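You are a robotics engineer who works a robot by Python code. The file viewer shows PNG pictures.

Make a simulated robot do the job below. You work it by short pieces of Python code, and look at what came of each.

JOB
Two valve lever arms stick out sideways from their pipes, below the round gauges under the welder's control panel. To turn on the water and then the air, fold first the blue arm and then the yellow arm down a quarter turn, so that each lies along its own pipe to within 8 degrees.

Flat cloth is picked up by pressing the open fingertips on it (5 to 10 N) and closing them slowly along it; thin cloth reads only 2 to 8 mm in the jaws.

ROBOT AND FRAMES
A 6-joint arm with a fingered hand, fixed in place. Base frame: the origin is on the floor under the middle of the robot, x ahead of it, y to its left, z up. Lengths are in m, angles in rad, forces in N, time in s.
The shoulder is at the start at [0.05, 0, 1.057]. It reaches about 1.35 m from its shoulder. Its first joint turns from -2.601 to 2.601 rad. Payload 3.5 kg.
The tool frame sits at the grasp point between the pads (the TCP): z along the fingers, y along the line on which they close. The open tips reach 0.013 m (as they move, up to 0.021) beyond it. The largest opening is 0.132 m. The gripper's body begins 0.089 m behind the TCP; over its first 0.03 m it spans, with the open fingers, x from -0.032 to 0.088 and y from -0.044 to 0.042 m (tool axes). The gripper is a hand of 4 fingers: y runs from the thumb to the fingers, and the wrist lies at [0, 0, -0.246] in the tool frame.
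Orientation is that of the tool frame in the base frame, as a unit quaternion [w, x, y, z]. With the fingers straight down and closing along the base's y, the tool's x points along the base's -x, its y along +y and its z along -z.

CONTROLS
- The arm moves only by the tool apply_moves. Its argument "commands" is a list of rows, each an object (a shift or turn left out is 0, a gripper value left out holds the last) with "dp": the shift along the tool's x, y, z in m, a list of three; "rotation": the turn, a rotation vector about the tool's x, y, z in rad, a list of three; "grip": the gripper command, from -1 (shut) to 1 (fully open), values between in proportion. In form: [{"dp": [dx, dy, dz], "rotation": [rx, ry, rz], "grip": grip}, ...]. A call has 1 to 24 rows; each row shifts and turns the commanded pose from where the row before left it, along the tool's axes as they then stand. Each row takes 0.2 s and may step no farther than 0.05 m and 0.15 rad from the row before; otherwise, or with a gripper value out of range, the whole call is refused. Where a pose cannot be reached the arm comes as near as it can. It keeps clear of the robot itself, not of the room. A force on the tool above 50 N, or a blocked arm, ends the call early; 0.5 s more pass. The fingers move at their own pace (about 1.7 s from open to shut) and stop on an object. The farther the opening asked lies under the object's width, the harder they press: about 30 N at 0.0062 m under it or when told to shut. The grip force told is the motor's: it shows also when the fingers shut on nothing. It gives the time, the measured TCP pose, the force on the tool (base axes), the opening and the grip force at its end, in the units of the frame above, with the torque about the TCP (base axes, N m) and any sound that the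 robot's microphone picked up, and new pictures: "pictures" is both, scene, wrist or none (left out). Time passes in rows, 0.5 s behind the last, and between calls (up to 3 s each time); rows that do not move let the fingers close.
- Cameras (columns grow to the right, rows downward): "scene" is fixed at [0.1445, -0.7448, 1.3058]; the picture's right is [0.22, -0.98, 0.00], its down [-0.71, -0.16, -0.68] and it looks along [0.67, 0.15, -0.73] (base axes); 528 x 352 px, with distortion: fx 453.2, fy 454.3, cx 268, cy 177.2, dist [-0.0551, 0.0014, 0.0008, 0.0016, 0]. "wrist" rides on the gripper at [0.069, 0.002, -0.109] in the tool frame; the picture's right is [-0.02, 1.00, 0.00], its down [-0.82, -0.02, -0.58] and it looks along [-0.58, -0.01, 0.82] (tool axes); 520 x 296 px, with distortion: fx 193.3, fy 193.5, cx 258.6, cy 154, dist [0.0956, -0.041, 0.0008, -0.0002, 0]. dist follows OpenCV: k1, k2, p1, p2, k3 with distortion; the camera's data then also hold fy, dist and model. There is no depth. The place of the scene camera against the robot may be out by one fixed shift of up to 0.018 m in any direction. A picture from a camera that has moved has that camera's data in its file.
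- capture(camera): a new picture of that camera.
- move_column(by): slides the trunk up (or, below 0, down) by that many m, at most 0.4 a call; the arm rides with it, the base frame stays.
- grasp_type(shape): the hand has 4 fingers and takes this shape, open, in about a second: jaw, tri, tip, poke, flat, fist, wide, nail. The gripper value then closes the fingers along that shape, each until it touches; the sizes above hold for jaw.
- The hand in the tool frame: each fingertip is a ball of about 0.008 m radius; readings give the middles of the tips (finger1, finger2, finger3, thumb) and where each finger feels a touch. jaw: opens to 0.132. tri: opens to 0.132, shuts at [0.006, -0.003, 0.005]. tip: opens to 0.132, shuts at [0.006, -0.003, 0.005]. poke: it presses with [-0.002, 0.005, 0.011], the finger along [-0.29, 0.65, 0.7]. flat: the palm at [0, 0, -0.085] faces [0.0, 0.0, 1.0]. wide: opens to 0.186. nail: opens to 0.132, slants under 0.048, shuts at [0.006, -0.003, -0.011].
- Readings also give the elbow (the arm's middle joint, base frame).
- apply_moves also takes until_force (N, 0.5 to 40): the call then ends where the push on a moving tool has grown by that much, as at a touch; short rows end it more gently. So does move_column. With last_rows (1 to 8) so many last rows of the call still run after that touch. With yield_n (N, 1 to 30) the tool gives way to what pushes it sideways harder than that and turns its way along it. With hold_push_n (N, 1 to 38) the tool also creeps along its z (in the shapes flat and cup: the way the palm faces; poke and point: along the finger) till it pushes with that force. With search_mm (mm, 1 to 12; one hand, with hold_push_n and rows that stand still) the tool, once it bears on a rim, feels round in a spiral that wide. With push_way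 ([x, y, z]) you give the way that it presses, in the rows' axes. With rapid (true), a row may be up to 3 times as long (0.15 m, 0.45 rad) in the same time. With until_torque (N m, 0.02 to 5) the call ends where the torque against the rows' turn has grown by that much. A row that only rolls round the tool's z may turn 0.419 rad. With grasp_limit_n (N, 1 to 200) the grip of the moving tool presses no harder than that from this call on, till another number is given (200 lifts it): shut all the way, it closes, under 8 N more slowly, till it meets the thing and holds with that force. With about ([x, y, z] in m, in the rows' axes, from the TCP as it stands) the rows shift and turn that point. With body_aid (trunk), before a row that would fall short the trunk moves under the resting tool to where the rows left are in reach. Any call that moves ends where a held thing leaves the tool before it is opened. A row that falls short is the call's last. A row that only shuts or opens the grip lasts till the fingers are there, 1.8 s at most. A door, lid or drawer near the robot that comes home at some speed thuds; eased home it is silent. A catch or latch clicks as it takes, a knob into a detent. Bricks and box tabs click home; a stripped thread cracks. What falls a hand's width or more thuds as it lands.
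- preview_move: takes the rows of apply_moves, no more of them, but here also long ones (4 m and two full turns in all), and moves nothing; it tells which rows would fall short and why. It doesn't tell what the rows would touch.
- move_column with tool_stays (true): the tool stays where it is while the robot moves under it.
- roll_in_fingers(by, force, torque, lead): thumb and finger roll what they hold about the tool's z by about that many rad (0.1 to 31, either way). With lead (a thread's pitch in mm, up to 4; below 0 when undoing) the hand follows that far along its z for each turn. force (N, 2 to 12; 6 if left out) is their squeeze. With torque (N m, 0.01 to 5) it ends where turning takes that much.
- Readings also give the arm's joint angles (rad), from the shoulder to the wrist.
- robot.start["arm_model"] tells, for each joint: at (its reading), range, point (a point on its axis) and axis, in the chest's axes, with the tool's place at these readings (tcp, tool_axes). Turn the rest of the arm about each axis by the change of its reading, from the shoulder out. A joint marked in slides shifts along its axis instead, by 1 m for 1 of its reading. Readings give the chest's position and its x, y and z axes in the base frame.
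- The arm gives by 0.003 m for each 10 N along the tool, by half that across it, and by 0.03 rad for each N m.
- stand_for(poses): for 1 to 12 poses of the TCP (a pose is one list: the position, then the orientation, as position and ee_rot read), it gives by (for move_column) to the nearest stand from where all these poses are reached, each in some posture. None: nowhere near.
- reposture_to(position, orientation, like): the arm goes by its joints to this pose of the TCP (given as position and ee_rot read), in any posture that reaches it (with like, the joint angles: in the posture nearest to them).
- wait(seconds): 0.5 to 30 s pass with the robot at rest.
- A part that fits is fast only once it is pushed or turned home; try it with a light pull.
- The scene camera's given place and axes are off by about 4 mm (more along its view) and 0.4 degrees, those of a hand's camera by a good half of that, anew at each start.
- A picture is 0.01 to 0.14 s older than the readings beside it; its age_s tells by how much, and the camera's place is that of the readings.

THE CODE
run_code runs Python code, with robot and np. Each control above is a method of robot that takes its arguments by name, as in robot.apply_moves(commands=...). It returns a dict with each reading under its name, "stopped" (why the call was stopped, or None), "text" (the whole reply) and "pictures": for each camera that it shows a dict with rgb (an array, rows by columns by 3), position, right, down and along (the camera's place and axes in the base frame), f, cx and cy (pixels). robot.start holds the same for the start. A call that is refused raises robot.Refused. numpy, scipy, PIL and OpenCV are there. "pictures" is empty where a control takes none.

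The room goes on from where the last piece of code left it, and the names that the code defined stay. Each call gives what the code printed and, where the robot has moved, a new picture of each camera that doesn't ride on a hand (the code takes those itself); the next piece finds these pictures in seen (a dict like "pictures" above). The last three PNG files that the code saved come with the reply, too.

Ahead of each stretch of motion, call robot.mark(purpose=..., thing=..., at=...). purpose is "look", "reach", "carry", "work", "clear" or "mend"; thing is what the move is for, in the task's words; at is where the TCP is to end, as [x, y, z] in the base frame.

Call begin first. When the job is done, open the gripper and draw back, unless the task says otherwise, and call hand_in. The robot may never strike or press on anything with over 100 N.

Request:
begin()

```text
The code runs in /workdir/runs/start0.
t: 0.0
position: [0.7354, -0.3348, 0.8102]
ee_rot: [0.0, 0.0, 1.0, -0.001]
contact_force: [-0.6, 0.4, -0.4]
moment: [-0.01, 0.0, -0.03]
width: 0.132
finger_force: 0.1
shape: jaw
fingertips: [[0.0183, 0.0743, 0.0061], [-0.018, 0.0736, 0.0045], [-0.0186, -0.0735, 0.0052], [0.0179, -0.0741, 0.0053]]
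joint angles: [0.454, 0.0, 0.129, 0.154, 0.0, -1.569, -2.026]
elbow: [0.6445, -0.2892, 1.0564]
trunk travel left (down, up): [-0.722, 0.248]
chest position: [0.0001, 0.0002, 1.0565]
chest axes: [[1.0, 0.0002, 0.0], [-0.0002, 1.0, 0.0], [0.0, 0.0, 1.0]]
at 0 s; pictures: scene
```

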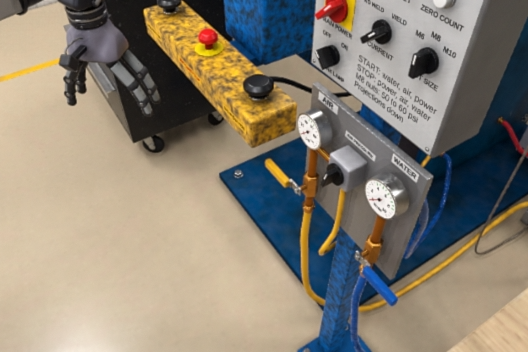

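```python
import json
from PIL import Image
s=robot.start
for k,v in s.items():
    if k not in('pictures',): print(k, v)
print({k:{a:(b if a!='rgb' else b.shape) for a,b in v.items()} for k,v in s['pictures'].items()})
r=robot.capture(camera='scene'); sc=r['pictures']['scene']
r2=robot.capture(camera='wrist'); w0=r2['pictures']['wrist']
print({a:b for a,b in w0.items() if a!='rgb'})
Image.fromarray(sc['rgb']).resize((1584,1056),Image.LANCZOS).save('scene.png')
Image.fromarray(w0['rgb']).resize((1560,888),Image.LANCZOS).save('wrist.png')
Image.fromarray(sc['rgb'][90:330,240:450]).resize((1260,1440),Image.BICUBIC).save('crop.png')
```

```text
stopped None
text t: 0.0
position: [0.7354, -0.3348, 0.8102]
ee_rot: [0.0, 0.0, 1.0, -0.001]
contact_force: [-0.6, 0.4, -0.4]
moment: [-0.01, 0.0, -0.03]
width: 0.132
finger_force: 0.1
shape: jaw
fingertips: [[0.0183, 0.0743, 0.0061], [-0.018, 0.0736, 0.0045], [-0.0186, -0.0735, 0.0052], [0.0179, -0.0741, 0.0053]]
joint angles: [0.454, 0.0, 0.129, 0.154, 0.0, -1.569, -2.026]
elbow: [0.6445, -0.2892, 1.0564]
trunk travel left (down, up): [-0.722, 0.248]
chest position: [0.0001, 0.0002, 1.0565]
chest axes: [[1.0, 0.0002, 0.0], [-0.0002, 1.0, 0.0], [0.0, 0.0, 1.0]]
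t 0.0
position [0.7354, -0.3348, 0.8102]
ee_rot [0.0, 0.0, 1.0, -0.001]
contact_force [-0.6, 0.4, -0.4]
moment [-0.01, 0.0, -0.03]
width 0.132
finger_force 0.1
shape jaw
fingertips [[0.0183, 0.0743, 0.0061], [-0.018, 0.0736, 0.0045], [-0.0186, -0.0735, 0.0052], [0.0179, -0.0741, 0.0053]]
joint angles [0.454, 0.0, 0.129, 0.154, 0.0, -1.569, -2.026]
elbow [0.6445, -0.2892, 1.0564]
trunk travel left (down, up) [-0.722, 0.248]
chest position [0.0001, 0.0002, 1.0565]
chest axes [[1.0, 0.0002, 0.0], [-0.0002, 1.0, 0.0], [0.0, 0.0, 1.0]]
arm_model {'at': [0.45448, 0.0, 0.12898, 0.15307, 0.00035, -1.56975, -2.02563], 'range': [[-2.56563, 2.56563], [0.0, 0.0], [0.0, 0.31416], [0.0, 0.31416], [-2.86234, 2.86234], [-2.00713, 2.00713], [-3.00197, 3.00197]], 'point': [[0.05, 0.0, -0.11], [0.05, 0.0, 0.0], [0.4893, -0.2146, 0.0], [0.6449, -0.2906, 0.0], [0.6449, -0.2906, 0.0], [0.7347, -0.3345, 0.0], [0.7348, -0.3345, -0.065]], 'axis': [[0.0, 0.0, -1.0], [0.0, 0.0, 0.0], [0.8985, -0.439, 0.0], [0.8985, -0.439, 0.0], [0.8985, -0.439, 0.0], [-0.439, -0.8985, -0.0003], [0.0011, -0.0002, -1.0]], 'slides': [False, False, True, True, False, False, False], 'tcp': [0.735, -0.3346, -0.2463], 'tool_axes': [[-1.0, -0.0003, -0.0011], [-0.0004, 1.0, -0.0002], [0.0011, -0.0002, -1.0]]}
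{'scene': {'position': array([ 0.1445, -0.7448,  1.3058]), 'right': array([ 0.2168, -0.9762,  0.    ]), 'down': array([-0.7115, -0.1581, -0.6847]), 'along': array([ 0.6684,  0.1485, -0.7289]), 'f': 453.2, 'cx': 268.0, 'cy': 177.2, 'fy': 454.3, 'dist': array([-0.0551,  0.0014,  0.0008,  0.0016,  0.    ]), 'model': 'radial', 'age_s': 0.097, 'rgb': (352, 528, 3)}, 'wrist': {'position': array([ 0.6634, -0.3327,  0.9179]), 'right': array([ 0.0244,  0.9997, -0.0013]), 'down': array([ 0.8151, -0.0191,  0.5791]), 'along': array([ 0.5789, -0.0152, -0.8153]), 'f': 193.3, 'cx': 258.6, 'cy': 154.0, 'fy': 193.5, 'dist': array([ 0.0956, -0.041 ,  0.0008, -0.0002,  0.    ]), 'model': 'radial', 'age_s': 0.036, 'rgb': (296, 520, 3)}}
{'position': array([ 0.6634, -0.3327,  0.9179]), 'right': array([ 0.0244,  0.9997, -0.0013]), 'down': array([ 0.8151, -0.0191,  0.5791]), 'along': array([ 0.5789, -0.0152, -0.8153]), 'f': 193.3, 'cx': 258.6, 'cy': 154.0, 'fy': 193.5, 'dist': array([ 0.0956, -0.041 ,  0.0008, -0.0002,  0.    ]), 'model': 'radial', 'age_s': 0.036}
at 0 s; pictures: scene.png, wrist.png, crop.png
```

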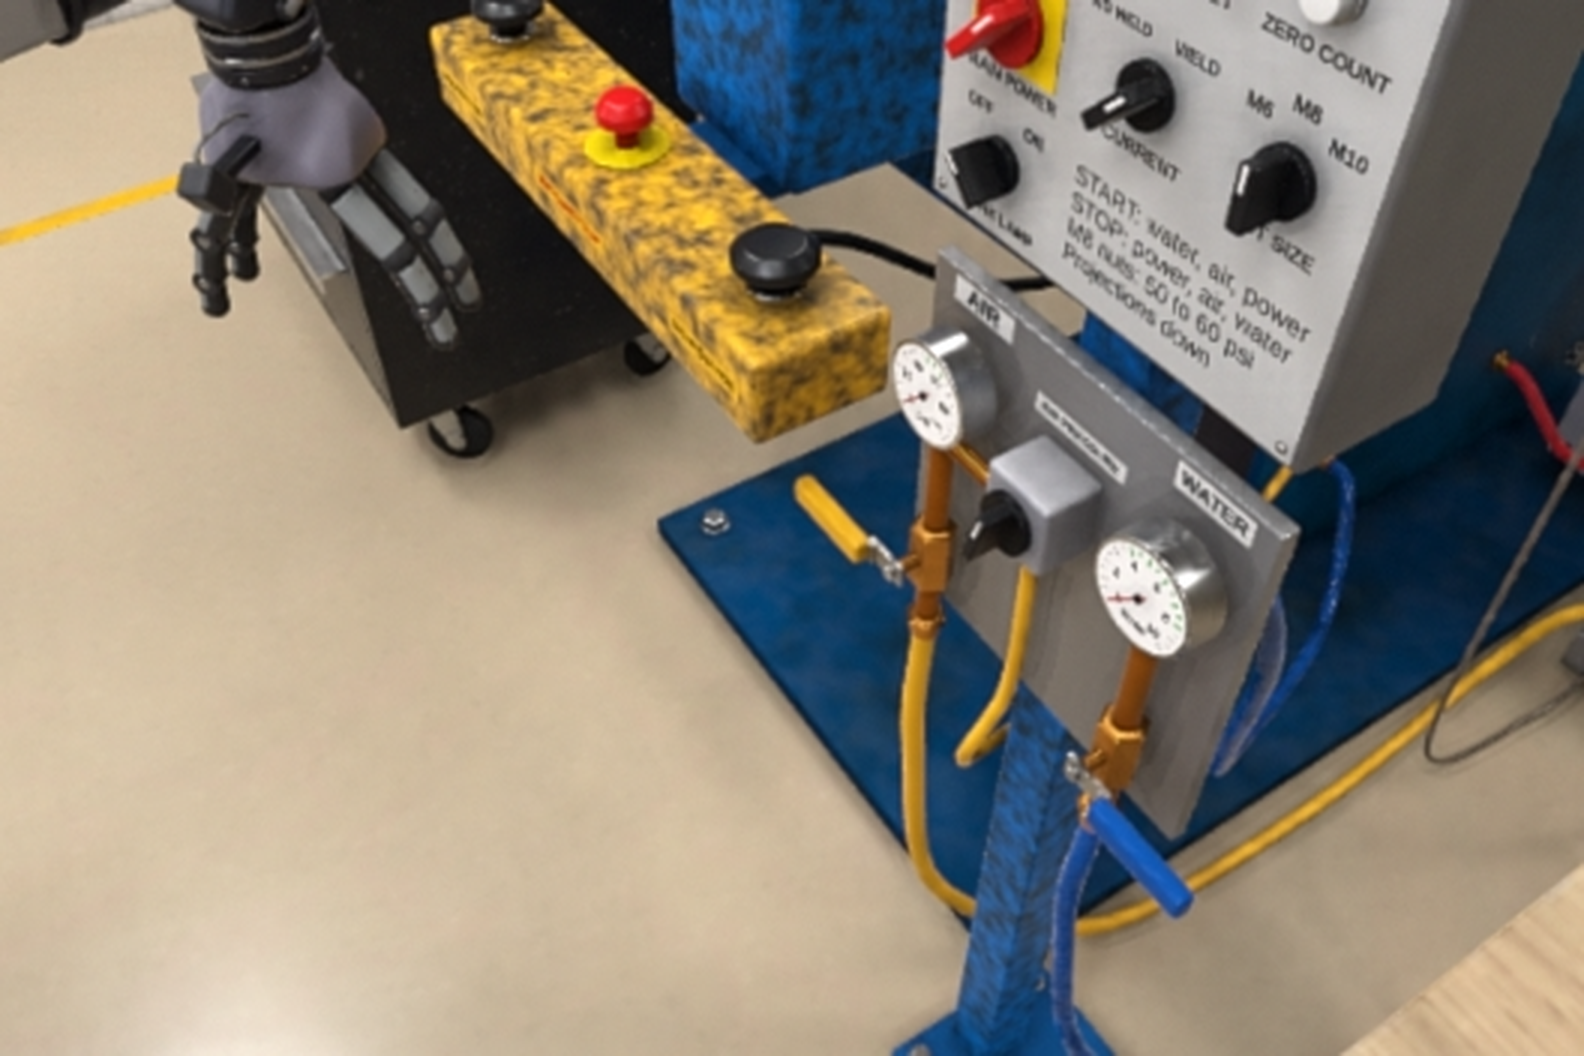

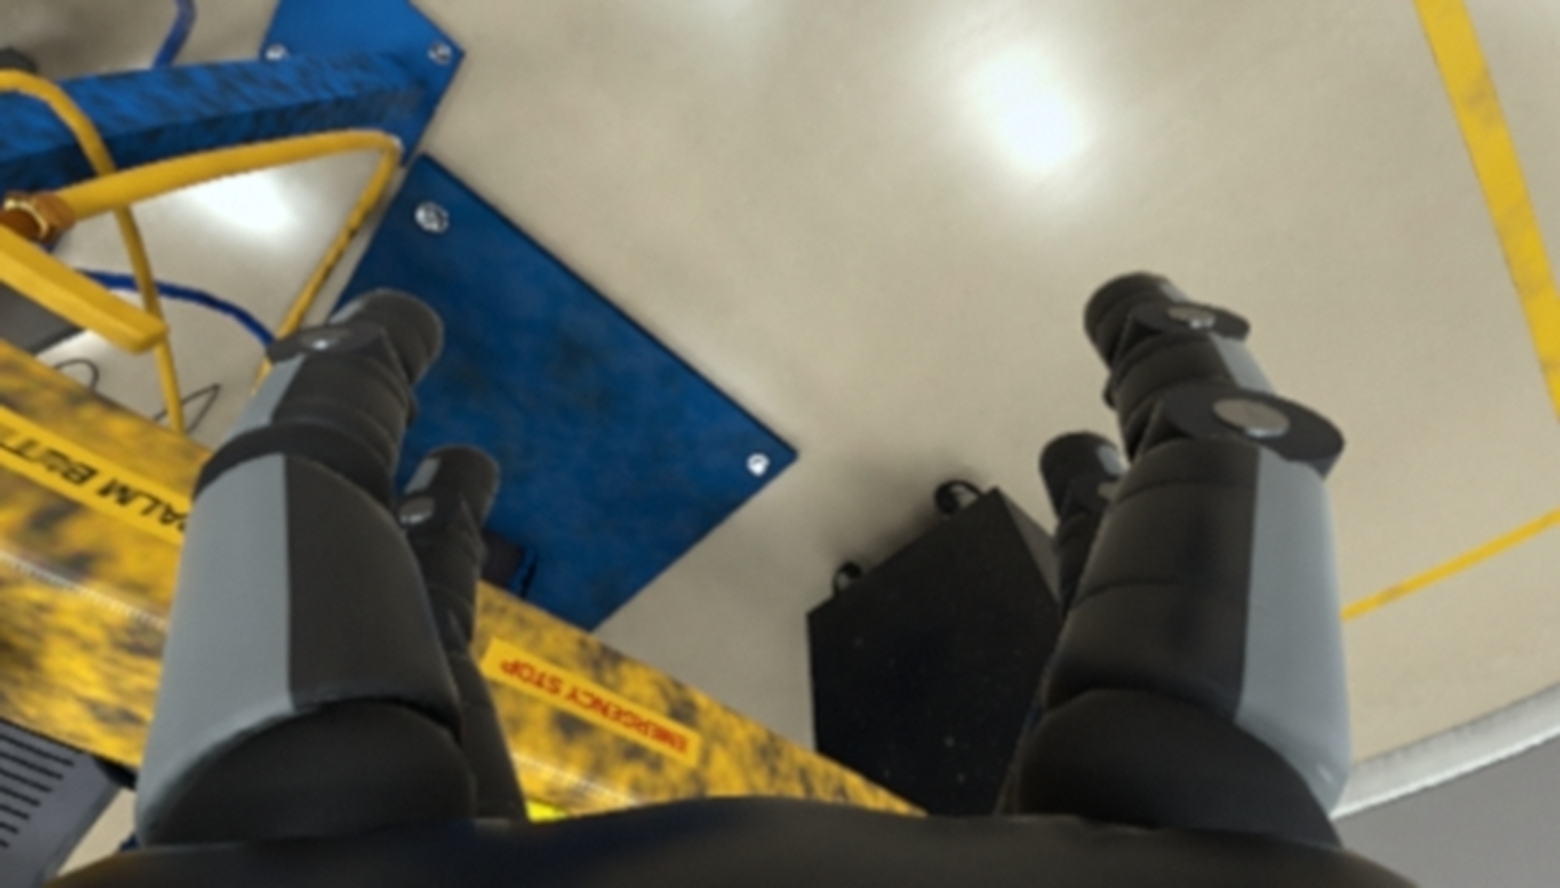

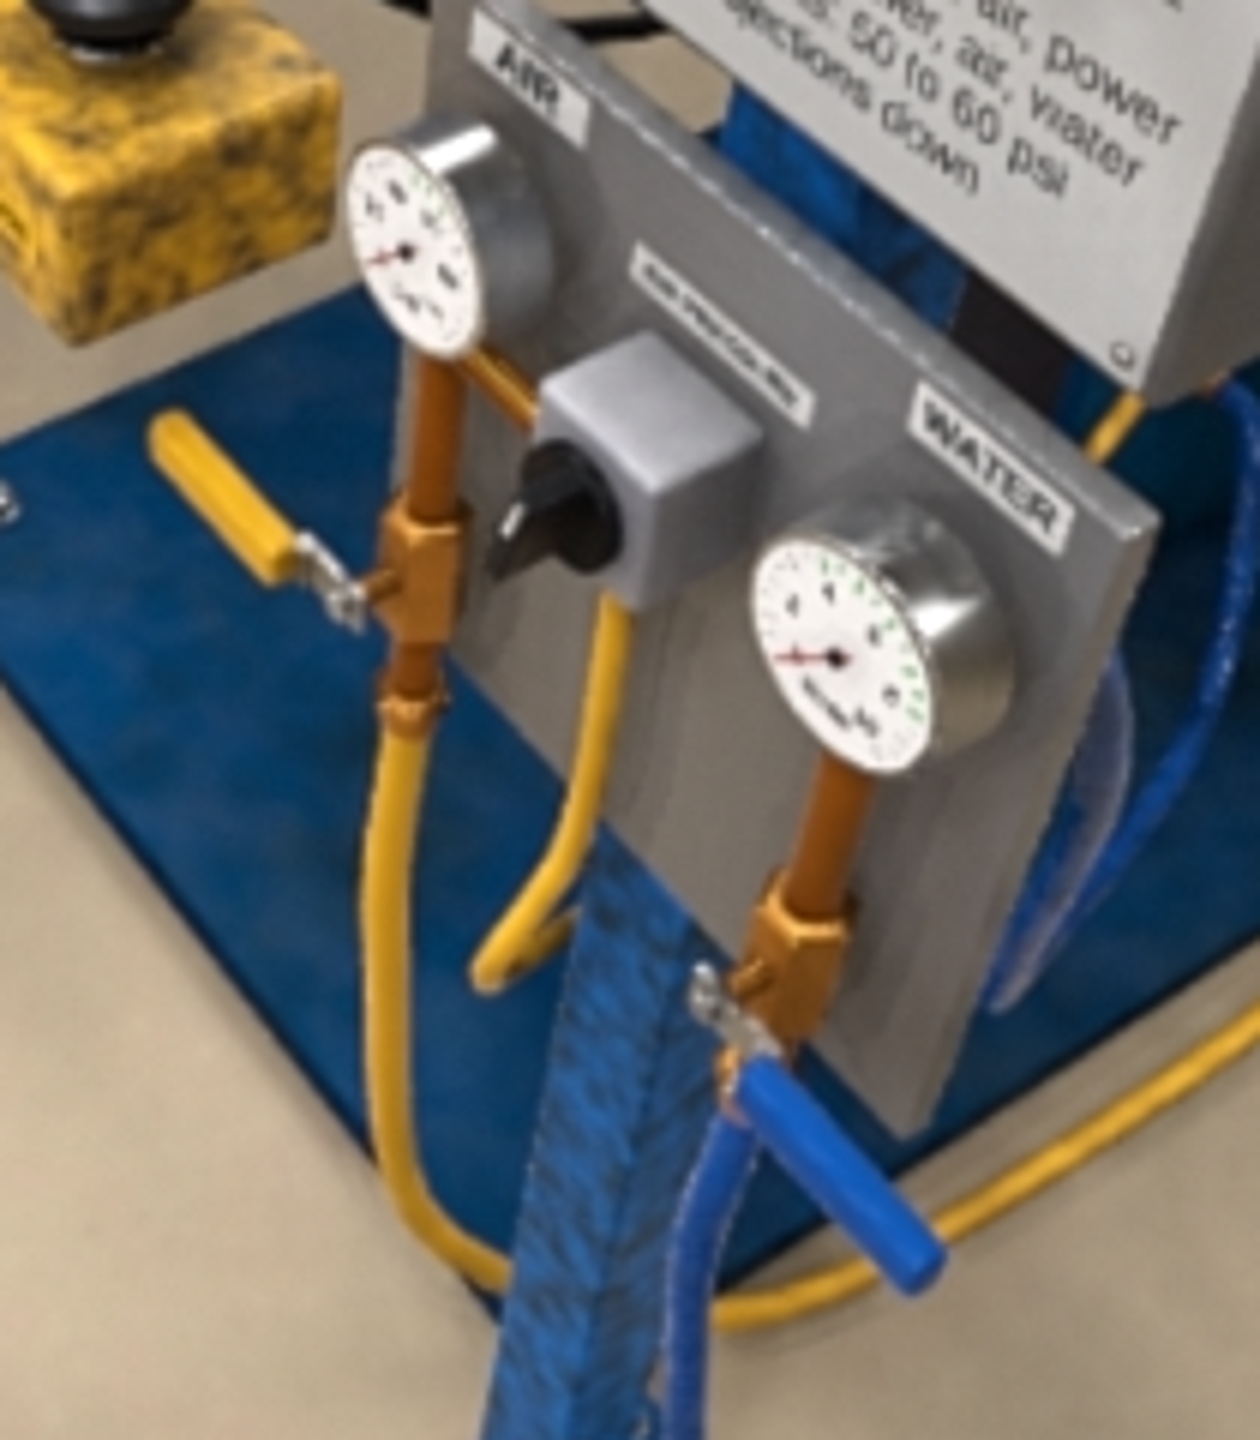

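```python
import cv2
from scipy.spatial.transform import Rotation as Rot
np.set_printoptions(precision=4,suppress=True)
def K(c): return np.array([[c['f'],0,c['cx']],[0,c['fy'],c['cy']],[0,0,1.]])
def Rc(c): return np.array([c['right'],c['down'],c['along']]).T
def ray(c,uv):
    p=cv2.undistortPointsIter(np.array([[uv]],float),K(c),np.array(c['dist'],float),None,None,(3,100,1e-10))[0,0]
    d=Rc(c)@np.array([p[0],p[1],1]); return np.array(c['position']),d/np.linalg.norm(d)
def proj(c,P):
    P=np.atleast_2d(P).astype(float); q=(P-c['position'])@Rc(c)
    return cv2.projectPoints(q,np.zeros(3),np.zeros(3),K(c),np.array(c['dist'],float))[0][:,0]
def tri(obs):
    A=np.zeros((3,3));b=np.zeros(3);rs=[ray(c,uv) for c,uv in obs]
    for o,d in rs:
        M=np.eye(3)-np.outer(d,d);A+=M;b+=M@o
    P=np.linalg.solve(A,b)
    return P,[round(float(np.linalg.norm(np.cross(P-o,d))),4) for o,d in rs]
def onz(c,uv,z):
    o,d=ray(c,uv);return o+d*(z-o[2])/d[2]
def u3(x,y): return ((x+.5)/3-.5,(y+.5)/3-.5)
def cr(x,y): return (240+(x+.5)/6-.5,90+(y+.5)/6-.5)
print('ytip',tri([(sc,cr(168,425)),(w0,u3(155,335))]))
print('clamp',tri([(sc,cr(410,712)),(w0,u3(45,212))]))
print('bolt',tri([(sc,u3(714,520)),(w0,u3(757,463))]))
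print('corner',tri([(sc,u3(660,522)),(w0,u3(797,455))]))
print('pedbolt',tri([(sc,u3(917,1050)),(w0,u3(440,52))]))
print('wheel',tri([(sc,u3(460,430)),(w0,u3(960,497))]))
print('base edge sc',onz(sc,u3(660,522),.02),onz(sc,u3(965,920),.02))
print('base edge w',onz(w0,u3(797,455),.02),onz(w0,u3(425,153),.02),onz(w0,u3(595,628),.02))
print('plate top', onz(sc,u3(940,255),.85),onz(sc,u3(1290,535),.85))
print('bar', onz(sc,u3(432,30),.85),onz(sc,u3(750,380),.85),onz(sc,u3(890,312),.85))
Image.fromarray(w0['rgb'][30:170,0:110]).resize((880,1120),Image.BICUBIC).save('crop.png')
```

```text
ytip (array([ 0.7664, -0.6046,  0.6724]), [0.0025, 0.0025])
clamp (array([ 0.7268, -0.698 ,  0.5998]), [0.0007, 0.0007])
bolt (array([ 1.2492, -0.3834,  0.0946]), [0.0019, 0.0019])
corner (array([ 1.2452, -0.3135,  0.079 ]), [0.0023, 0.0023])
pedbolt (array([ 0.6734, -0.7359,  0.0423]), [0.0006, 0.0006])
wheel (array([ 1.3006, -0.0347,  0.1318]), [0.0003, 0.0003])
base edge sc [ 1.301  -0.2935  0.02  ] [ 0.8274 -0.7613  0.02  ]
base edge w [ 1.2834 -0.311   0.02  ] [ 0.7818 -0.8071  0.02  ] [ 1.7626 -0.7851  0.02  ]
plate top [ 0.7909 -0.68    0.85  ] [ 0.6096 -0.8708  0.85  ]
bar [ 0.9871 -0.2827  0.85  ] [ 0.6613 -0.601   0.85  ] [ 0.7327 -0.6614  0.85  ]
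at 0 s; pictures: crop.png
```

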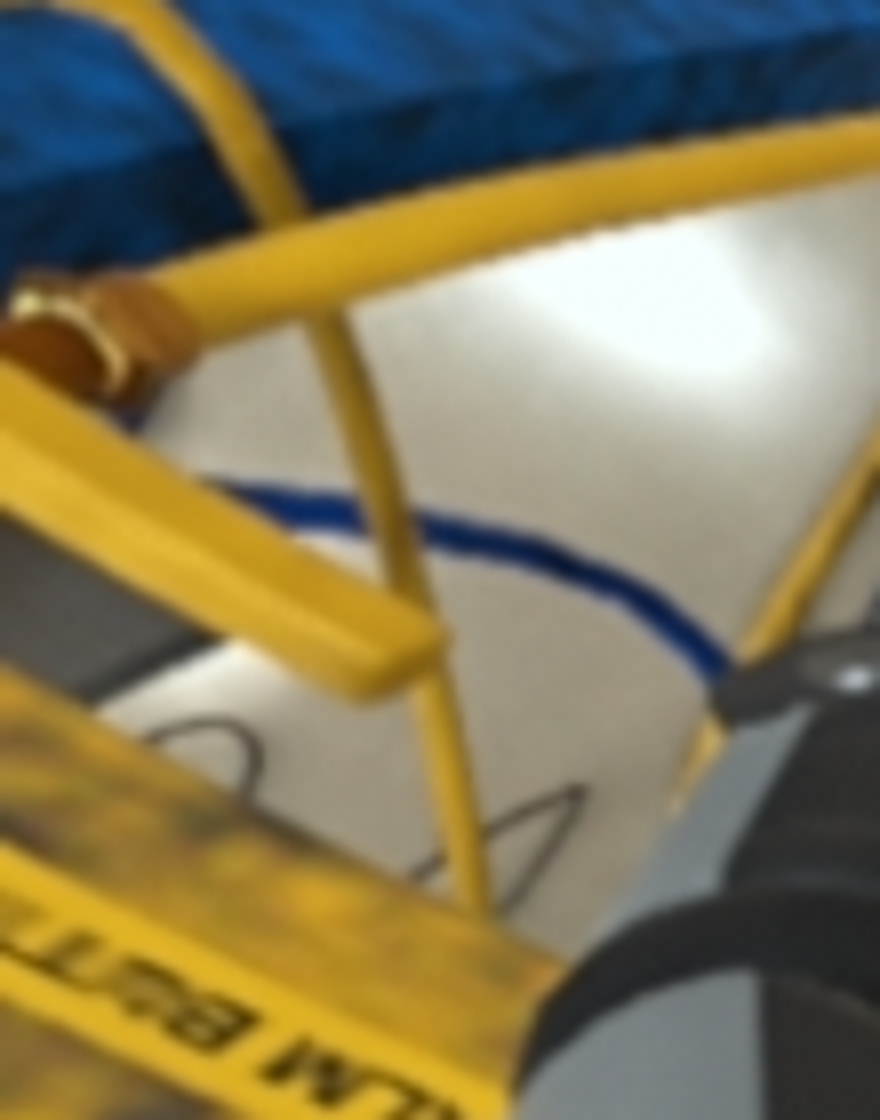

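```python
ang=np.radians(44.7)
U=np.array([np.cos(ang),np.sin(ang),0]);A=np.array([np.sin(ang),-np.cos(ang),0]);Z=np.array([0,0,1.])
def pc(P): return np.array([P@U,P@A,P[2]])
def wc(u,a,z): return u*U+a*A+z*Z
def ona(c,uv,a):
    o,d=ray(c,uv);return o+d*(a-o@A)/(d@A)
yt=tri([(sc,cr(168,425)),(w0,(405/8-.5,30+660/8-.5))]);print(pc(yt[0]),yt[1])
cl=tri([(sc,cr(410,712)),(w0,(100/8-.5,30+335/8-.5))]);print(pc(cl[0]),cl[1])
a0=pc(yt[0])[1]
for n,p in dict(ytip=(168,425),ysleeve=(285,565),ypiv=(345,603),bpiv=(708,992),bsleeve=(760,1078),btip=(925,1275)).items():
    print(n,pc(ona(sc,cr(*p),a0)))
a1=pc(cl[0])[1]
for n,p in dict(yclamp=(410,712),ybody=(425,570),ypipe=(440,380),bbody=(800,965),bpipe=(845,790),bclamp=(750,1090),bhose=(690,1300),bhose2=(685,1430),yhose=(385,950)).items():
    print(n,pc(ona(sc,cr(*p),a1)))
for nm,o in dict(es1=[(sc,u3(600,243)),(w0,u3(500,668))],es2=[(sc,u3(540,175)),(w0,u3(690,745))],palm=[(sc,u3(675,320)),(w0,u3(180,525))]).items():
    P,e=tri(o);print(nm,pc(P),e)
print('tcp',pc(np.array(s['position'])),'shoulder',pc(np.array([.05,0,1.057])),'cam',pc(sc['position']))
Image.fromarray(sc['rgb'][0:160,130:310]).resize((1260,1120),Image.BICUBIC).save('crop.png')
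```

```text
[0.1191 0.969  0.6734] [0.0019, 0.0019]
[0.0248 1.0074 0.6025] [0.0021, 0.0021]
ytip [0.1175 0.969  0.6771]
ysleeve [0.0483 0.969  0.6732]
ypiv [0.0161 0.969  0.6859]
bpiv [-0.154   0.969   0.6917]
bsleeve [-0.1778  0.969   0.6813]
btip [-0.2431  0.969   0.677 ]
yclamp [0.0262 1.0074 0.5983]
ybody [0.0259 1.0074 0.6692]
ypipe [0.0278 1.0074 0.7506]
bbody [-0.1522  1.0074  0.6718]
bpipe [-0.15    1.0074  0.7487]
bclamp [-0.148   1.0074  0.6006]
bhose [-0.1488  1.0074  0.4699]
bhose2 [-0.1625  1.0074  0.3959]
yhose [0.0267 1.0074 0.458 ]
es1 [0.2979 0.9207 0.7761] [0.0005, 0.0005]
es2 [0.3914 0.9193 0.7757] [0.004, 0.004]
palm [0.1925 0.9205 0.7783] [0.0025, 0.0025]
tcp [0.2872 0.7553 0.8102] shoulder [0.0355 0.0352 1.057 ] cam [-0.4212  0.631   1.3058]
at 0 s; pictures: crop.png
```

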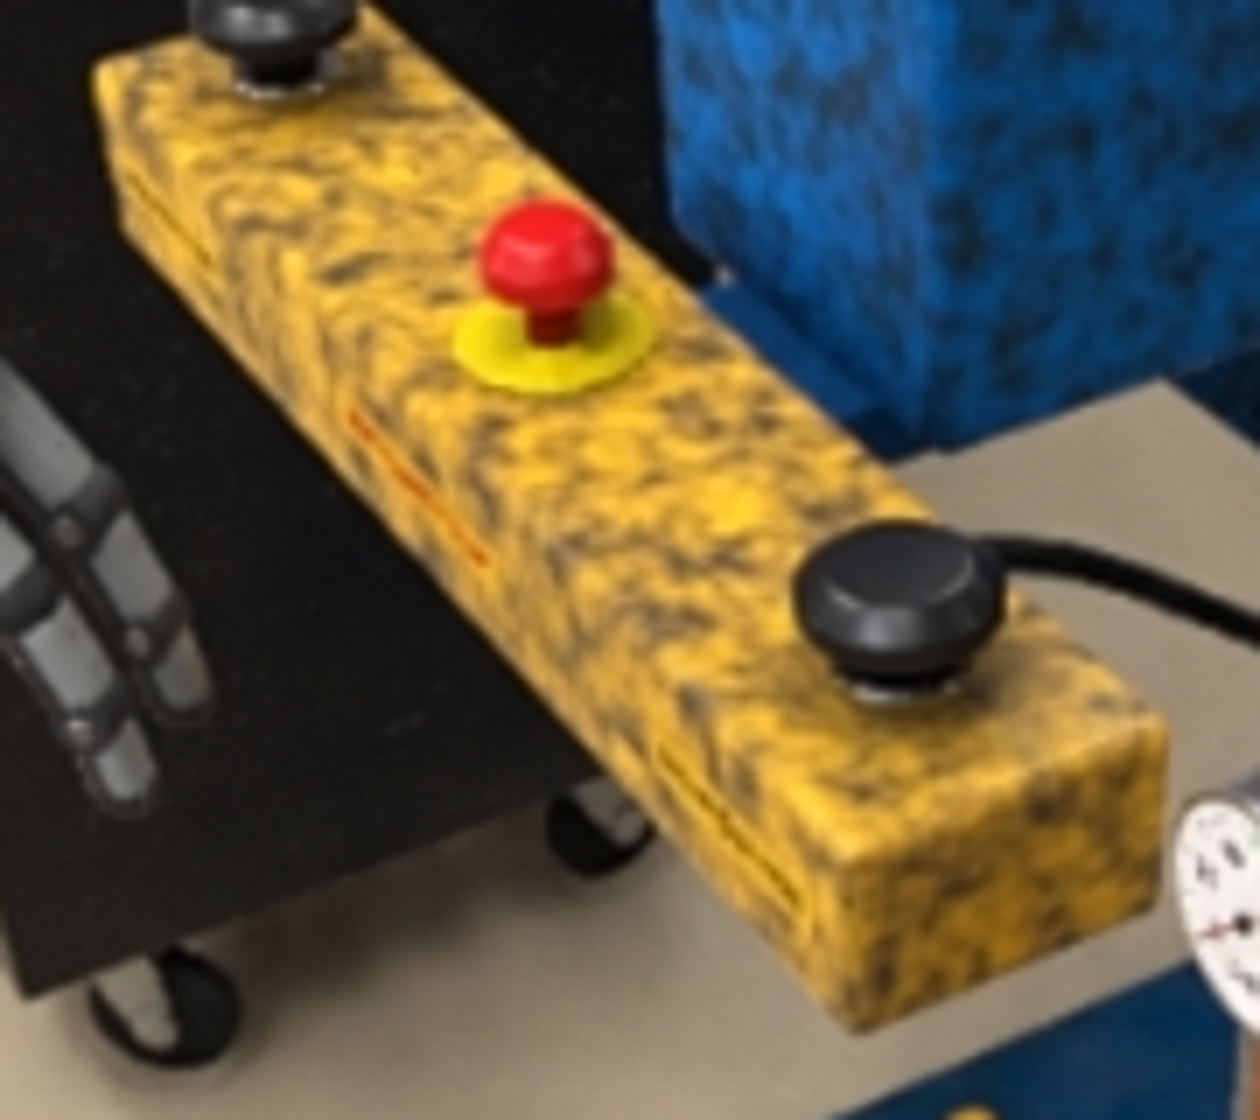

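```python
def c7(x,y): return (130+(x+.5)/7-.5,(y+.5)/7-.5)
print('bar corner top',pc(ona(sc,c7(845,860),.92)),'bottom',pc(ona(sc,c7(860,1030),.92)))
for z in (.6,.7,.75,.8,.9): print('table',z,pc(onz(sc,u3(1340,1055),z)),pc(onz(sc,u3(1583,865),z)))
for a in (1.02,1.03,1.04): print('plate',pc(ona(sc,cr(1145,535),a)),pc(ona(sc,cr(905,1140),a)),pc(ona(sc,u3(940,255),a)))
for a in (.97,.98,.99): print('gauges',pc(ona(sc,cr(835,657),a)),pc(ona(sc,cr(405,252),a)))
for a in (.94,.96): print('knob',pc(ona(sc,cr(505,545),a)))
def Rq(q): return Rot.from_quat([q[1],q[2],q[3],q[0]]).as_matrix()
def qR(R):
    q=Rot.from_matrix(R).as_quat();return [q[3],q[0],q[1],q[2]]
def frame(x,z):
    z=z/np.linalg.norm(z);x=x-(x@z)*z;x/=np.linalg.norm(x);return np.array([x,np.cross(z,x),z]).T
def rows_from(poses,p0,R0,grips=None):
    rows=[];p=np.array(p0);R=R0
    for i,(p1,R1) in enumerate(poses):
        d={'dp':(R.T@(p1-p)).tolist(),'rotation':Rot.from_matrix(R.T@R1).as_rotvec().tolist()}
        if grips is not None and grips[i] is not None: d['grip']=float(grips[i])
        rows.append(d);p=p1;R=R1
    return rows
def line(p0,R0,p1,R1,n):
    rv=Rot.from_matrix(R0.T@R1).as_rotvec()
    return [(p0+(p1-p0)*t,R0@Rot.from_rotvec(rv*t).as_matrix()) for t in np.arange(1,n+1)/n]
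p0=np.array(s['position']);R0=Rq(s['ee_rot'])
for nm,x in (('cam left',U),('cam right',-U)):
    R1=frame(x,A);p1=wc(-.21,.85,.674)
    print(nm,np.degrees(Rot.from_matrix(R0.T@R1).magnitude()))
    r=robot.preview_move(commands=rows_from(line(p0,R0,p1,R1,20),p0,R0));print(r['text'])
    print(robot.stand_for(poses=[list(p1)+qR(R1)])['text'])
```

```text
bar corner top [0.0943 0.92   0.8122] bottom [0.0898 0.92   0.76  ]
table 0.6 [-0.331   1.0221  0.6   ] [-0.3303  1.229   0.6   ]
table 0.7 [-0.3438  0.9667  0.7   ] [-0.3432  1.1443  0.7   ]
table 0.75 [-0.3502  0.939   0.75  ] [-0.3496  1.1019  0.75  ]
table 0.8 [-0.3566  0.9113  0.8   ] [-0.356   1.0596  0.8   ]
table 0.9 [-0.3693  0.8559  0.9   ] [-0.3689  0.9748  0.9   ]
plate [-0.1967  1.02    0.8802] [-0.1944  1.02    0.6268] [0.0595 1.02   0.872 ]
plate [-0.191   1.03    0.8693] [-0.1886  1.03    0.6094] [0.0718 1.03   0.8608]
plate [-0.1852  1.04    0.8583] [-0.1828  1.04    0.5919] [0.0842 1.04   0.8497]
gauges [-0.1642  0.97    0.8389] [0.0024 0.97   0.8364]
gauges [-0.1566  0.98    0.8251] [0.0149 0.98   0.8225]
gauges [-0.149   0.99    0.8114] [0.0274 0.99   0.8087]
knob [-0.0833  0.94    0.8193]
knob [-0.0614  0.96    0.7878]
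cam left 148.8359291297916
would fall short: row 1, 2, 3, 4, 5, 6, 7, 8, 9, 10, 11, 12, 13, 14, 15, 16, 17, 18, 19, 20 (row 1: the arm can't take that pose from this posture; short by 0.018 m and 0.087 rad; no clear posture reaches the last pose from here; with body_aid the robot looks for a place from which the rows are in reach)
fingertips at the last pose, as now bent (base frame): [[0.465, -0.743, 0.747], [0.439, -0.768, 0.747], [0.439, -0.768, 0.599], [0.465, -0.742, 0.599]]
by: None
cam right 98.2150818373287
would fall short: row 1, 2, 3, 4, 5, 6, 7, 8, 9, 10, 11, 12, 13, 14, 15, 16, 17, 18, 19, 20 (row 1: the arm can't take that pose from this posture; short by 0.018 m and 0.052 rad; no clear posture reaches the last pose from here; with body_aid the robot looks for a place from which the rows are in reach)
fingertips at the last pose, as now bent (base frame): [[0.44, -0.768, 0.599], [0.465, -0.742, 0.599], [0.465, -0.743, 0.747], [0.44, -0.768, 0.747]]
by: None
at 0 s; pictures: scene
```

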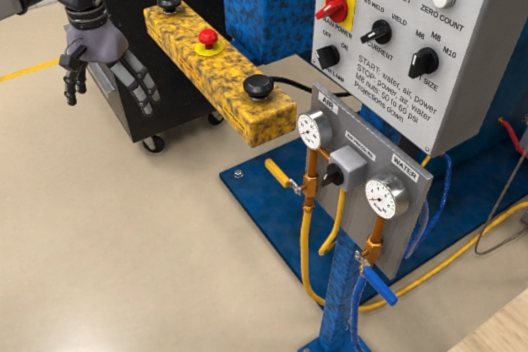

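```python
def pv(poses,p=None,R=None):
    r=robot.preview_move(commands=rows_from(poses,p0 if p is None else p,R0 if R is None else R));return r
for dz in (-.005,-.01,-.02,-.04,-.08,-.2,.03):
    print(dz,pv([(p0+dz*Z,R0)])['text'].split('\n')[0])
    print('   ',robot.stand_for(poses=[list(p0+dz*Z)+qR(R0)])['text'])
print('side',pv(line(p0,R0,p0-.4*U,R0,10))['text'].split('\n')[0])
r=pv([(p0-.01*U,R0)]);print(r)
for tilt in (0,10,20,30,45,60):
  for x in (U,-U):
    z=A*np.cos(np.radians(tilt))-Z*np.sin(np.radians(tilt))
    print(tilt,x@U,robot.stand_for(poses=[list(wc(-.21,.969,.674))+qR(frame(x,z))])['text'],robot.stand_for(poses=[list(wc(.086,.969,.674))+qR(frame(x,z))])['text'])
```

```text
-0.005 would fall short: row 1 (row 1: the arm can't take that pose from this posture; short by 0.005 m and 0.0 rad; no clear posture reaches the last pose from here; with body_aid the robot looks for a place from which the rows are in reach)
    by: None
-0.01 would fall short: row 1 (row 1: the arm can't take that pose from this posture; short by 0.01 m and 0.0 rad; no clear posture reaches the last pose from here; with body_aid the robot looks for a place from which the rows are in reach)
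    by: None
-0.02 would fall short: row 1 (row 1: the arm can't take that pose from this posture; short by 0.02 m and 0.0 rad; no clear posture reaches the last pose from here; with body_aid the robot looks for a place from which the rows are in reach)
    by: None
-0.04 would fall short: row 1 (row 1: the arm can't take that pose from this posture; short by 0.039 m and 0.0 rad; no clear posture reaches the last pose from here; with body_aid the robot looks for a place from which the rows are in reach)
    by: None
-0.08 would fall short: row 1 (row 1: the arm can't take that pose from this posture; short by 0.079 m and 0.0 rad; no clear posture reaches the last pose from here; with body_aid the robot looks for a place from which the rows are in reach)
    by: None
-0.2 would fall short: row 1 (row 1: the arm can't take that pose from this posture; short by 0.199 m and 0.0 rad; the last pose is in reach with the trunk moved by -0.2 m; with body_aid the robot looks for a place from which the rows are in reach)
    by: -0.2
0.03 would fall short: row 1 (row 1: the arm can't take that pose from this posture; short by 0.03 m and 0.0 rad; no clear posture reaches the last pose from here; with body_aid the robot looks for a place from which the rows are in reach)
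    by: None
side every row is in reach
{'stopped': None, 'text': 'every row is in reach\nfingertips at the last pose, as now bent (base frame): [[0.71, -0.268, 0.805], [0.746, -0.268, 0.805], [0.746, -0.416, 0.805], [0.71, -0.416, 0.805]]', 'every row is in reach': '', 'fingertips at the last pose, as now bent (base frame)': [[0.71, -0.268, 0.805], [0.746, -0.268, 0.805], [0.746, -0.416, 0.805], [0.71, -0.416, 0.805]], 'pictures': {}}
0 1.0 by: None by: None
0 -1.0 by: None by: None
10 1.0 by: None by: None
10 -1.0 by: None by: None
20 1.0 by: -0.3 by: -0.3
20 -1.0 by: -0.3 by: -0.3
30 1.0 by: None by: None
30 -1.0 by: None by: None
45 1.0 by: None by: None
45 -1.0 by: None by: None
60 1.0 by: None by: None
60 -1.0 by: None by: None
at 0 s; pictures: scene
```

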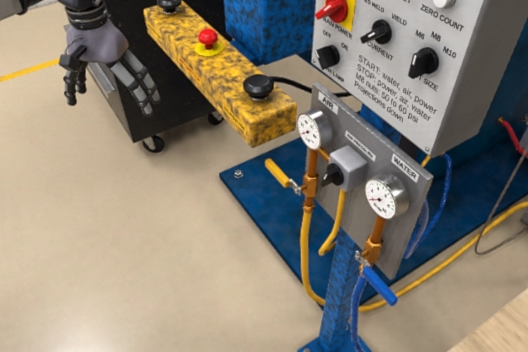

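```python
from scipy.optimize import least_squares
am=s['arm_model']
def fk(q,zc):
    p=np.array(am['tcp'],float);R=np.array(am['tool_axes'],float).T
    u_,_,vt=np.linalg.svd(R);R=u_@vt
    for i in range(6,-1,-1):
        d=q[i]-am['at'][i];ax=np.array(am['axis'][i],float)
        if np.linalg.norm(ax)<.5: continue
        ax/=np.linalg.norm(ax)
        if am['slides'][i]: p=p+ax*d
        else:
            Q=Rot.from_rotvec(ax*d).as_matrix();c=np.array(am['point'][i]);p=c+Q@(p-c);R=Q@R
    return p+np.array([0,0,zc]),R
def q6(v): return [v[0],0,v[1]/2,v[1]/2,v[2],v[3],v[4]]
def ik(p,R,v0):
    def f(v):
        a,b=fk(q6(v),v[5]);return np.r_[a-p,.3*Rot.from_matrix(b@R.T).as_rotvec()]
    r=least_squares(f,v0,xtol=1e-12,ftol=1e-12);return r.x,np.abs(r.fun).max()
L=.2463
def grasp_pose(piv,side,th,zw,r=.062,camout=True,da=0.,du=0.):
    # side -1 blue (points to -U), +1 yellow; wrist at height zw, sideways at the pivot's u + du
    er=side*U*np.cos(th)-Z*np.sin(th);G=piv+r*er+da*A
    zu=((G-piv)@U-du)/L;zz=(G[2]-zw)/L
    z=zu*U+zz*Z+np.sqrt(1-zu**2-zz**2)*A
    return G,frame(er if camout else -er,z)
pb=wc(-.151,.969,.674);py=wc(.026,.969,.674);zw=.694
v=np.array([1.0,.2,0,-.1,-2.5,zw])
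for th in (0,5,10,20,45,90):
    G,R=grasp_pose(pb,-1,np.radians(th),zw);v,e=ik(G,R,v);print('blue',th,v,round(e,5))
for co in (True,False):
  v=np.array([.78,.2,-1,-.3,0,zw])
  for th in (0,20,45,90):
    G,R=grasp_pose(py,1,np.radians(th),zw,camout=co);v,e=ik(G,R,v);print('yellow',co,th,v,round(e,5))
print(fk(s['joint angles'],1.0565))
```

```text
blue 0 [ 1.0525  0.2409  0.0798 -0.0816 -3.2428  0.6939] 0.0
blue 5 [ 1.0523  0.2413  0.0655 -0.1036 -3.1445  0.6939] 0.0
blue 10 [ 1.0521  0.2417  0.0711 -0.1256 -3.0658  0.6939] 0.0
blue 20 [ 1.0518  0.2426  0.1108 -0.1692 -2.9367  0.6939] 0.0
blue 45 [ 1.0511  0.2444  0.2726 -0.2725 -2.6727  0.6939] 0.0
blue 90 [ 1.0505  0.2459  0.6291 -0.4244 -2.2447  0.694 ] 0.0
yellow True 0 [ 0.8044  0.2164 -1.8681  0.2808  1.8783  0.6941] 0.0
yellow True 20 [ 0.8044  0.2182 -2.1611  0.3052  1.8223  0.6941] 0.0
yellow True 45 [ 0.8043  0.2201 -2.5066  0.3277  1.729   0.6941] 0.0
yellow True 90 [ 0.8042  0.2217 -3.1031  0.3396  1.53    0.694 ] 0.0
yellow False 0 [ 0.8044  0.2164 -1.8681  0.2808 -1.2633  0.6939] 0.0
yellow False 20 [ 0.8044  0.2182 -2.161   0.3053 -1.3195  0.694 ] 0.0
yellow False 45 [ 0.8044  0.2201 -2.5063  0.3278 -1.4129  0.694 ] 0.0
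yellow False 90 [ 0.8044  0.2217 -3.1026  0.3396 -1.6121  0.694 ] 0.0
(array([ 0.7361, -0.3348,  0.8102]), array([[-1.    , -0.0012,  0.0016],
       [-0.0012,  1.    , -0.0008],
       [-0.0016, -0.0008, -1.    ]]))
at 0 s; pictures: none, as the robot has not moved
```

```python
zw=.690
def du_b(th): return .014*np.cos(th)-.010*np.sin(th)
v=np.array([1.0,.2,-.5,-.1,-2.5,zw])
for th in (0,5,10,20,45,70,90):
    t=np.radians(th);G,R=grasp_pose(pb,-1,t,zw,du=du_b(t));v,e=ik(G,R,v);print('blue',th,v,round(e,5))
G,Rg=grasp_pose(pb,-1,0,zw,du=du_b(0))
hz=Rg[:,2].copy();hz[2]=0;hz/=np.linalg.norm(hz)
Ppre=G-.115*hz
vpre,e=ik(Ppre,Rg,np.array([1.0,.2,-.5,-.1,-2.5,zw]));print(vpre,pc(Ppre))
ja=s['joint angles'];v0,e=ik(p0,R0,np.array([ja[0],ja[2]+ja[3],ja[4],ja[5],ja[6],1.0565]));print(v0)
v1=vpre.copy();v1[5]=v0[5]
def ease(n,k=.25):
    t=np.linspace(0,1,2001);w=np.minimum(1,np.minimum(t,1-t)/k);w=np.sin(w*np.pi/2)+1e-3
    c=np.cumsum(w);c=(c-c[0])/(c[-1]-c[0]);return np.interp(np.arange(1,n+1)/n,t,c)
poses=[fk(q6(v0+(v1-v0)*t),v0[5]) for t in ease(22)]
rows=rows_from(poses,p0,R0,np.linspace(1,-.05,22))
for (p,R),rw in zip(poses,rows): print(pc(p),round(np.linalg.norm(rw['dp']),3),round(np.linalg.norm(rw['rotation']),3))
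print(robot.preview_move(commands=rows)['text'])
```

```text
blue 0 [ 1.0324  0.241  -0.8396 -0.0975 -2.3207  0.6899] 0.0
blue 5 [ 1.0336  0.2413 -0.6545 -0.1098 -2.4205  0.6899] 0.0
blue 10 [ 1.035   0.2416 -0.4939 -0.1238 -2.4958  0.6899] 0.0
blue 20 [ 1.0381  0.242  -0.2288 -0.1558 -2.5906  0.6899] 0.0
blue 45 [ 1.0475  0.2432  0.236  -0.2526 -2.6301  0.6899] 0.0
blue 70 [ 1.0573  0.2452  0.552  -0.362  -2.5196  0.69  ] 0.0
blue 90 [ 1.0642  0.2475  0.7502 -0.4477 -2.3728  0.69  ] 0.0
[ 1.0186  0.1264 -0.9244 -0.1081 -2.2354  0.6899] [-0.1774  0.8596  0.674 ]
[ 0.4538  0.2825 -0.0018 -1.5699 -2.0246  1.0565]
[0.2828 0.7585 0.8102] 0.006 0.014
[0.2698 0.7678 0.8106] 0.016 0.041
[0.2491 0.7819 0.8119] 0.025 0.064
[0.222  0.799  0.8151] 0.032 0.081
[0.1906 0.8171 0.8205] 0.037 0.092
[0.1577 0.8341 0.8282] 0.038 0.095
[0.1247 0.8491 0.8379] 0.038 0.094
[0.0921 0.862  0.8494] 0.037 0.094
[0.0602 0.8727 0.8625] 0.036 0.093
[0.0294 0.8812 0.877 ] 0.035 0.092
[-0.0001  0.8875  0.8927] 0.034 0.092
[-0.0281  0.8916  0.9093] 0.033 0.091
[-0.0544  0.8937  0.9265] 0.031 0.091
[-0.0786  0.8937  0.944 ] 0.03 0.09
[-0.1007  0.8919  0.9616] 0.028 0.089
[-0.1207  0.8884  0.9789] 0.027 0.089
[-0.1383  0.8832  0.9957] 0.025 0.088
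[-0.153   0.8769  1.0111] 0.022 0.084
[-0.1641  0.8704  1.0238] 0.018 0.073
[-0.1717  0.8648  1.0331] 0.013 0.056
[-0.176   0.861   1.0387] 0.008 0.036
[-0.1774  0.8596  1.0406] 0.003 0.012
every row is in reach
fingertips at the last pose, as now bent (base frame): [[0.461, -0.745, 0.966], [0.493, -0.729, 0.965], [0.5, -0.737, 1.113], [0.468, -0.753, 1.114]]
at 0 s; pictures: scene
```

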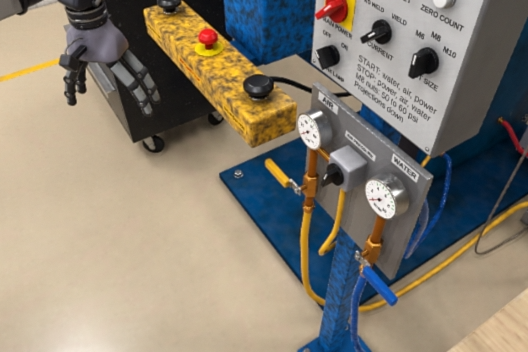

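```python
for a in (.92,.96,1.0,1.02,1.04): print(a,pc(ona(sc,u3(1295,470),a)),pc(ona(sc,u3(935,195),a)))
poses=[]
for t in ease(22):
    v=v0+(v1-v0)*t;at=pc(p0)[1]+(pc(Ppre)[1]-pc(p0)[1])*t**1.3
    for _ in range(8):
        p,R=fk(q6(v),v0[5]);v[1]+=at-p@A
    poses.append(fk(q6(v),v0[5]))
rows=rows_from(poses,p0,R0,np.linspace(.95,-.05,22))
for (p,R),rw in zip(poses,rows): print(pc(p),pc(p-L*R[:,2]),round(np.linalg.norm(rw['dp']),3),round(np.linalg.norm(rw['rotation']),3))
print(robot.preview_move(commands=rows)['text'])
```

```text
0.92 [-0.2472  0.92    1.0136] [-0.0578  0.92    1.0082]
0.96 [-0.2231  0.96    0.9731] [-0.0075  0.96    0.967 ]
1.0 [-0.199   1.      0.9327] [0.0428 1.     0.9258]
1.02 [-0.187   1.02    0.9124] [0.068  1.02   0.9052]
1.04 [-0.1749  1.04    0.8922] [0.0931 1.04   0.8846]
[0.2817 0.7554 0.8102] [0.2828 0.7518 1.0565] 0.006 0.014
[0.2661 0.7564 0.8106] [0.2696 0.7432 1.0565] 0.016 0.041
[0.2419 0.7584 0.8119] [0.2496 0.7304 1.0565] 0.024 0.064
[0.2115 0.7615 0.8151] [0.2254 0.7149 1.0565] 0.031 0.081
[0.1779 0.7655 0.8205] [0.1996 0.6985 1.0565] 0.034 0.092
[0.1439 0.7701 0.8282] [0.1743 0.6828 1.0565] 0.035 0.095
[0.1112 0.775  0.8379] [0.1506 0.6687 1.0565] 0.034 0.094
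[0.0799 0.7803 0.8494] [0.1284 0.6562 1.0565] 0.034 0.094
[0.05   0.7859 0.8625] [0.1073 0.6453 1.0565] 0.033 0.093
[0.0217 0.7917 0.877 ] [0.0872 0.6362 1.0565] 0.032 0.092
[-0.005   0.7977  0.8927] [0.0678 0.6288 1.0566] 0.032 0.092
[-0.0301  0.8039  0.9093] [0.049  0.6231 1.0566] 0.031 0.091
[-0.0536  0.8103  0.9265] [0.0306 0.6189 1.0566] 0.03 0.091
[-0.0755  0.8169  0.944 ] [0.0124 0.6163 1.0566] 0.029 0.09
[-0.0959  0.8237  0.9616] [-0.0058  0.615   1.0566] 0.028 0.089
[-0.1147  0.8306  0.9789] [-0.0241  0.6151  1.0566] 0.027 0.089
[-0.1321  0.8376  0.9957] [-0.0427  0.6163  1.0566] 0.025 0.088
[-0.1476  0.8445  1.0111] [-0.0609  0.6185  1.0566] 0.023 0.084
[-0.1603  0.8506  1.0238] [-0.0772  0.6211  1.0566] 0.019 0.073
[-0.1697  0.8555  1.0331] [-0.0902  0.6236  1.0566] 0.014 0.056
[-0.1755  0.8586  1.0387] [-0.0985  0.6253  1.0566] 0.009 0.036
[-0.1774  0.8596  1.0406] [-0.1014  0.6259  1.0566] 0.003 0.012
every row is in reach
fingertips at the last pose, as now bent (base frame): [[0.461, -0.745, 0.966], [0.493, -0.729, 0.965], [0.5, -0.736, 1.113], [0.468, -0.752, 1.114]]
at 0 s; pictures: scene
```

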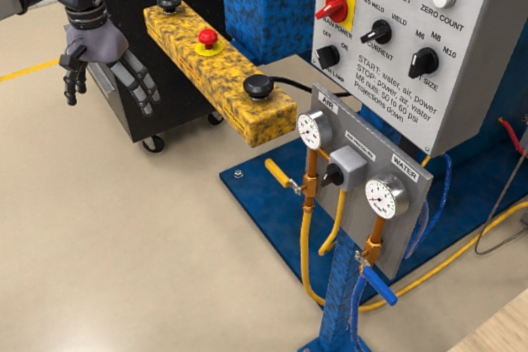

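```python
def show(r):
    for k in ('stopped','t','position','contact_force','moment','width','finger_force','joint angles','chest position'): print(k,r.get(k))
    print('panel coords',pc(np.array(r['position'])))
    for l in r['text'].split('\n'):
        if any(w in l for w in ('touch','sound','heard','short')): print(l)
def save(c,n,k=3): Image.fromarray(c['rgb']).resize((c['rgb'].shape[1]*k,c['rgb'].shape[0]*k),Image.BICUBIC).save(n)
robot.mark(purpose='reach',thing='blue valve lever arm',at=G.tolist())
r=robot.apply_moves(commands=rows);show(r)
w1=robot.capture(camera='wrist')['pictures']['wrist'];save(w1,'wrist.png')
```

```text
stopped None
t 4.9
position [0.4779, -0.7349, 1.0407]
contact_force [-0.3, -0.4, 0.0]
moment [0.0, 0.02, -0.03]
width 0.0628
finger_force 0.0
joint angles [1.019, 0.0, 0.052, 0.073, -0.888, -0.106, -2.264]
chest position [0.0001, 0.0003, 1.0565]
panel coords [-0.1772  0.8585  1.0407]
at 5 s; pictures: scene, wrist.png
```

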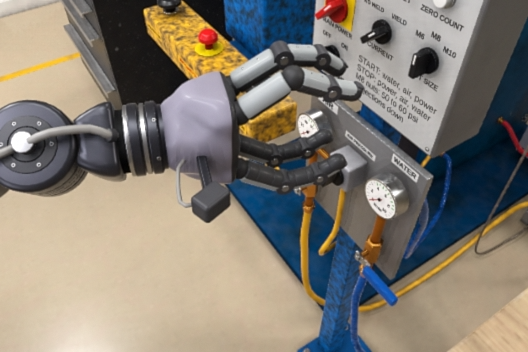

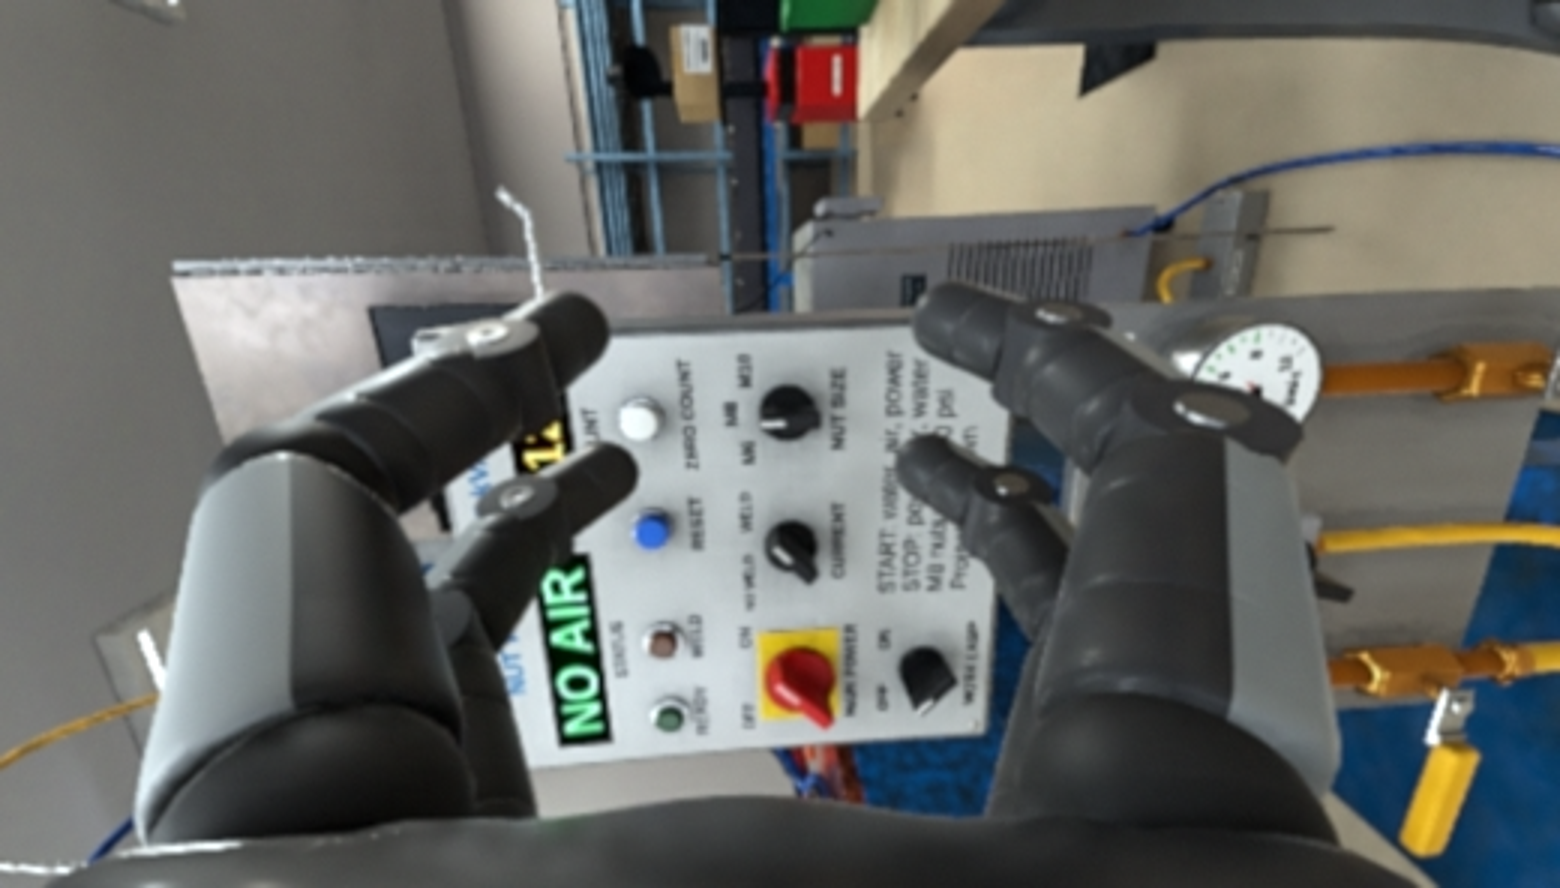

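```python
for z in (.7,.75,.8,.85,.9): print('table',z,pc(onz(w1,u3(866,118),z)),pc(onz(w1,u3(950,0),z)), pc(onz(sc,u3(1583,865),z)))
for nm,o in dict(ytip=[(sc,cr(168,425)),(w0,(405/8-.5,30+660/8-.5)),(w1,u3(1422,850))],ynut=[(sc,cr(345,603)),(w1,u3(1458,707))],clamp=[(sc,cr(410,712)),(w0,(100/8-.5,30+335/8-.5)),(w1,u3(1510,660))],wg=[(sc,cr(835,657)),(w1,u3(1254,390))],pc=[(sc,u3(941,183)),(w1,u3(975,724))]).items():
    P,e=tri(o);print(nm,pc(P),e)
```

```text
table 0.7 [-0.5933  2.4455  0.7   ] [-0.6052  1.8188  0.7   ] [-0.3432  1.1443  0.7   ]
table 0.75 [-0.5381  2.1981  0.75  ] [-0.5483  1.662   0.75  ] [-0.3496  1.1019  0.75  ]
table 0.8 [-0.4829  1.9508  0.8   ] [-0.4913  1.5052  0.8   ] [-0.356   1.0596  0.8   ]
table 0.85 [-0.4277  1.7034  0.85  ] [-0.4344  1.3484  0.85  ] [-0.3625  1.0172  0.85  ]
table 0.9 [-0.3724  1.456   0.9   ] [-0.3774  1.1916  0.9   ] [-0.3689  0.9748  0.9   ]
ytip [0.1176 0.9735 0.6713] [0.0045, 0.0034, 0.0056]
ynut [-0.0165  0.9437  0.7332] [0.0007, 0.0007]
clamp [0.0229 1.0112 0.6013] [0.0054, 0.0008, 0.0055]
wg [-0.1571  0.9792  0.8265] [0.0003, 0.0003]
pc [0.0466 1.012  0.9229] [0.0053, 0.0053]
at 5 s; pictures: none, as the robot has not moved
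```

```python
r=robot.move_column(by=-.245);show(r)
w2=robot.capture(camera='wrist')['pictures']['wrist'];save(w2,'wrist.png')
```

```text
stopped None
t 8.1
position [0.4771, -0.7357, 0.7946]
contact_force [-0.4, -0.4, -0.6]
moment [-0.03, 0.03, 0.0]
width 0.0627
finger_force 0.0
joint angles [1.021, 0.0, 0.052, 0.073, -0.862, -0.108, -2.295]
chest position [-0.0003, 0.0009, 0.8128]
panel coords [-0.1784  0.8585  0.7946]
at 8 s; pictures: scene, wrist.png
```

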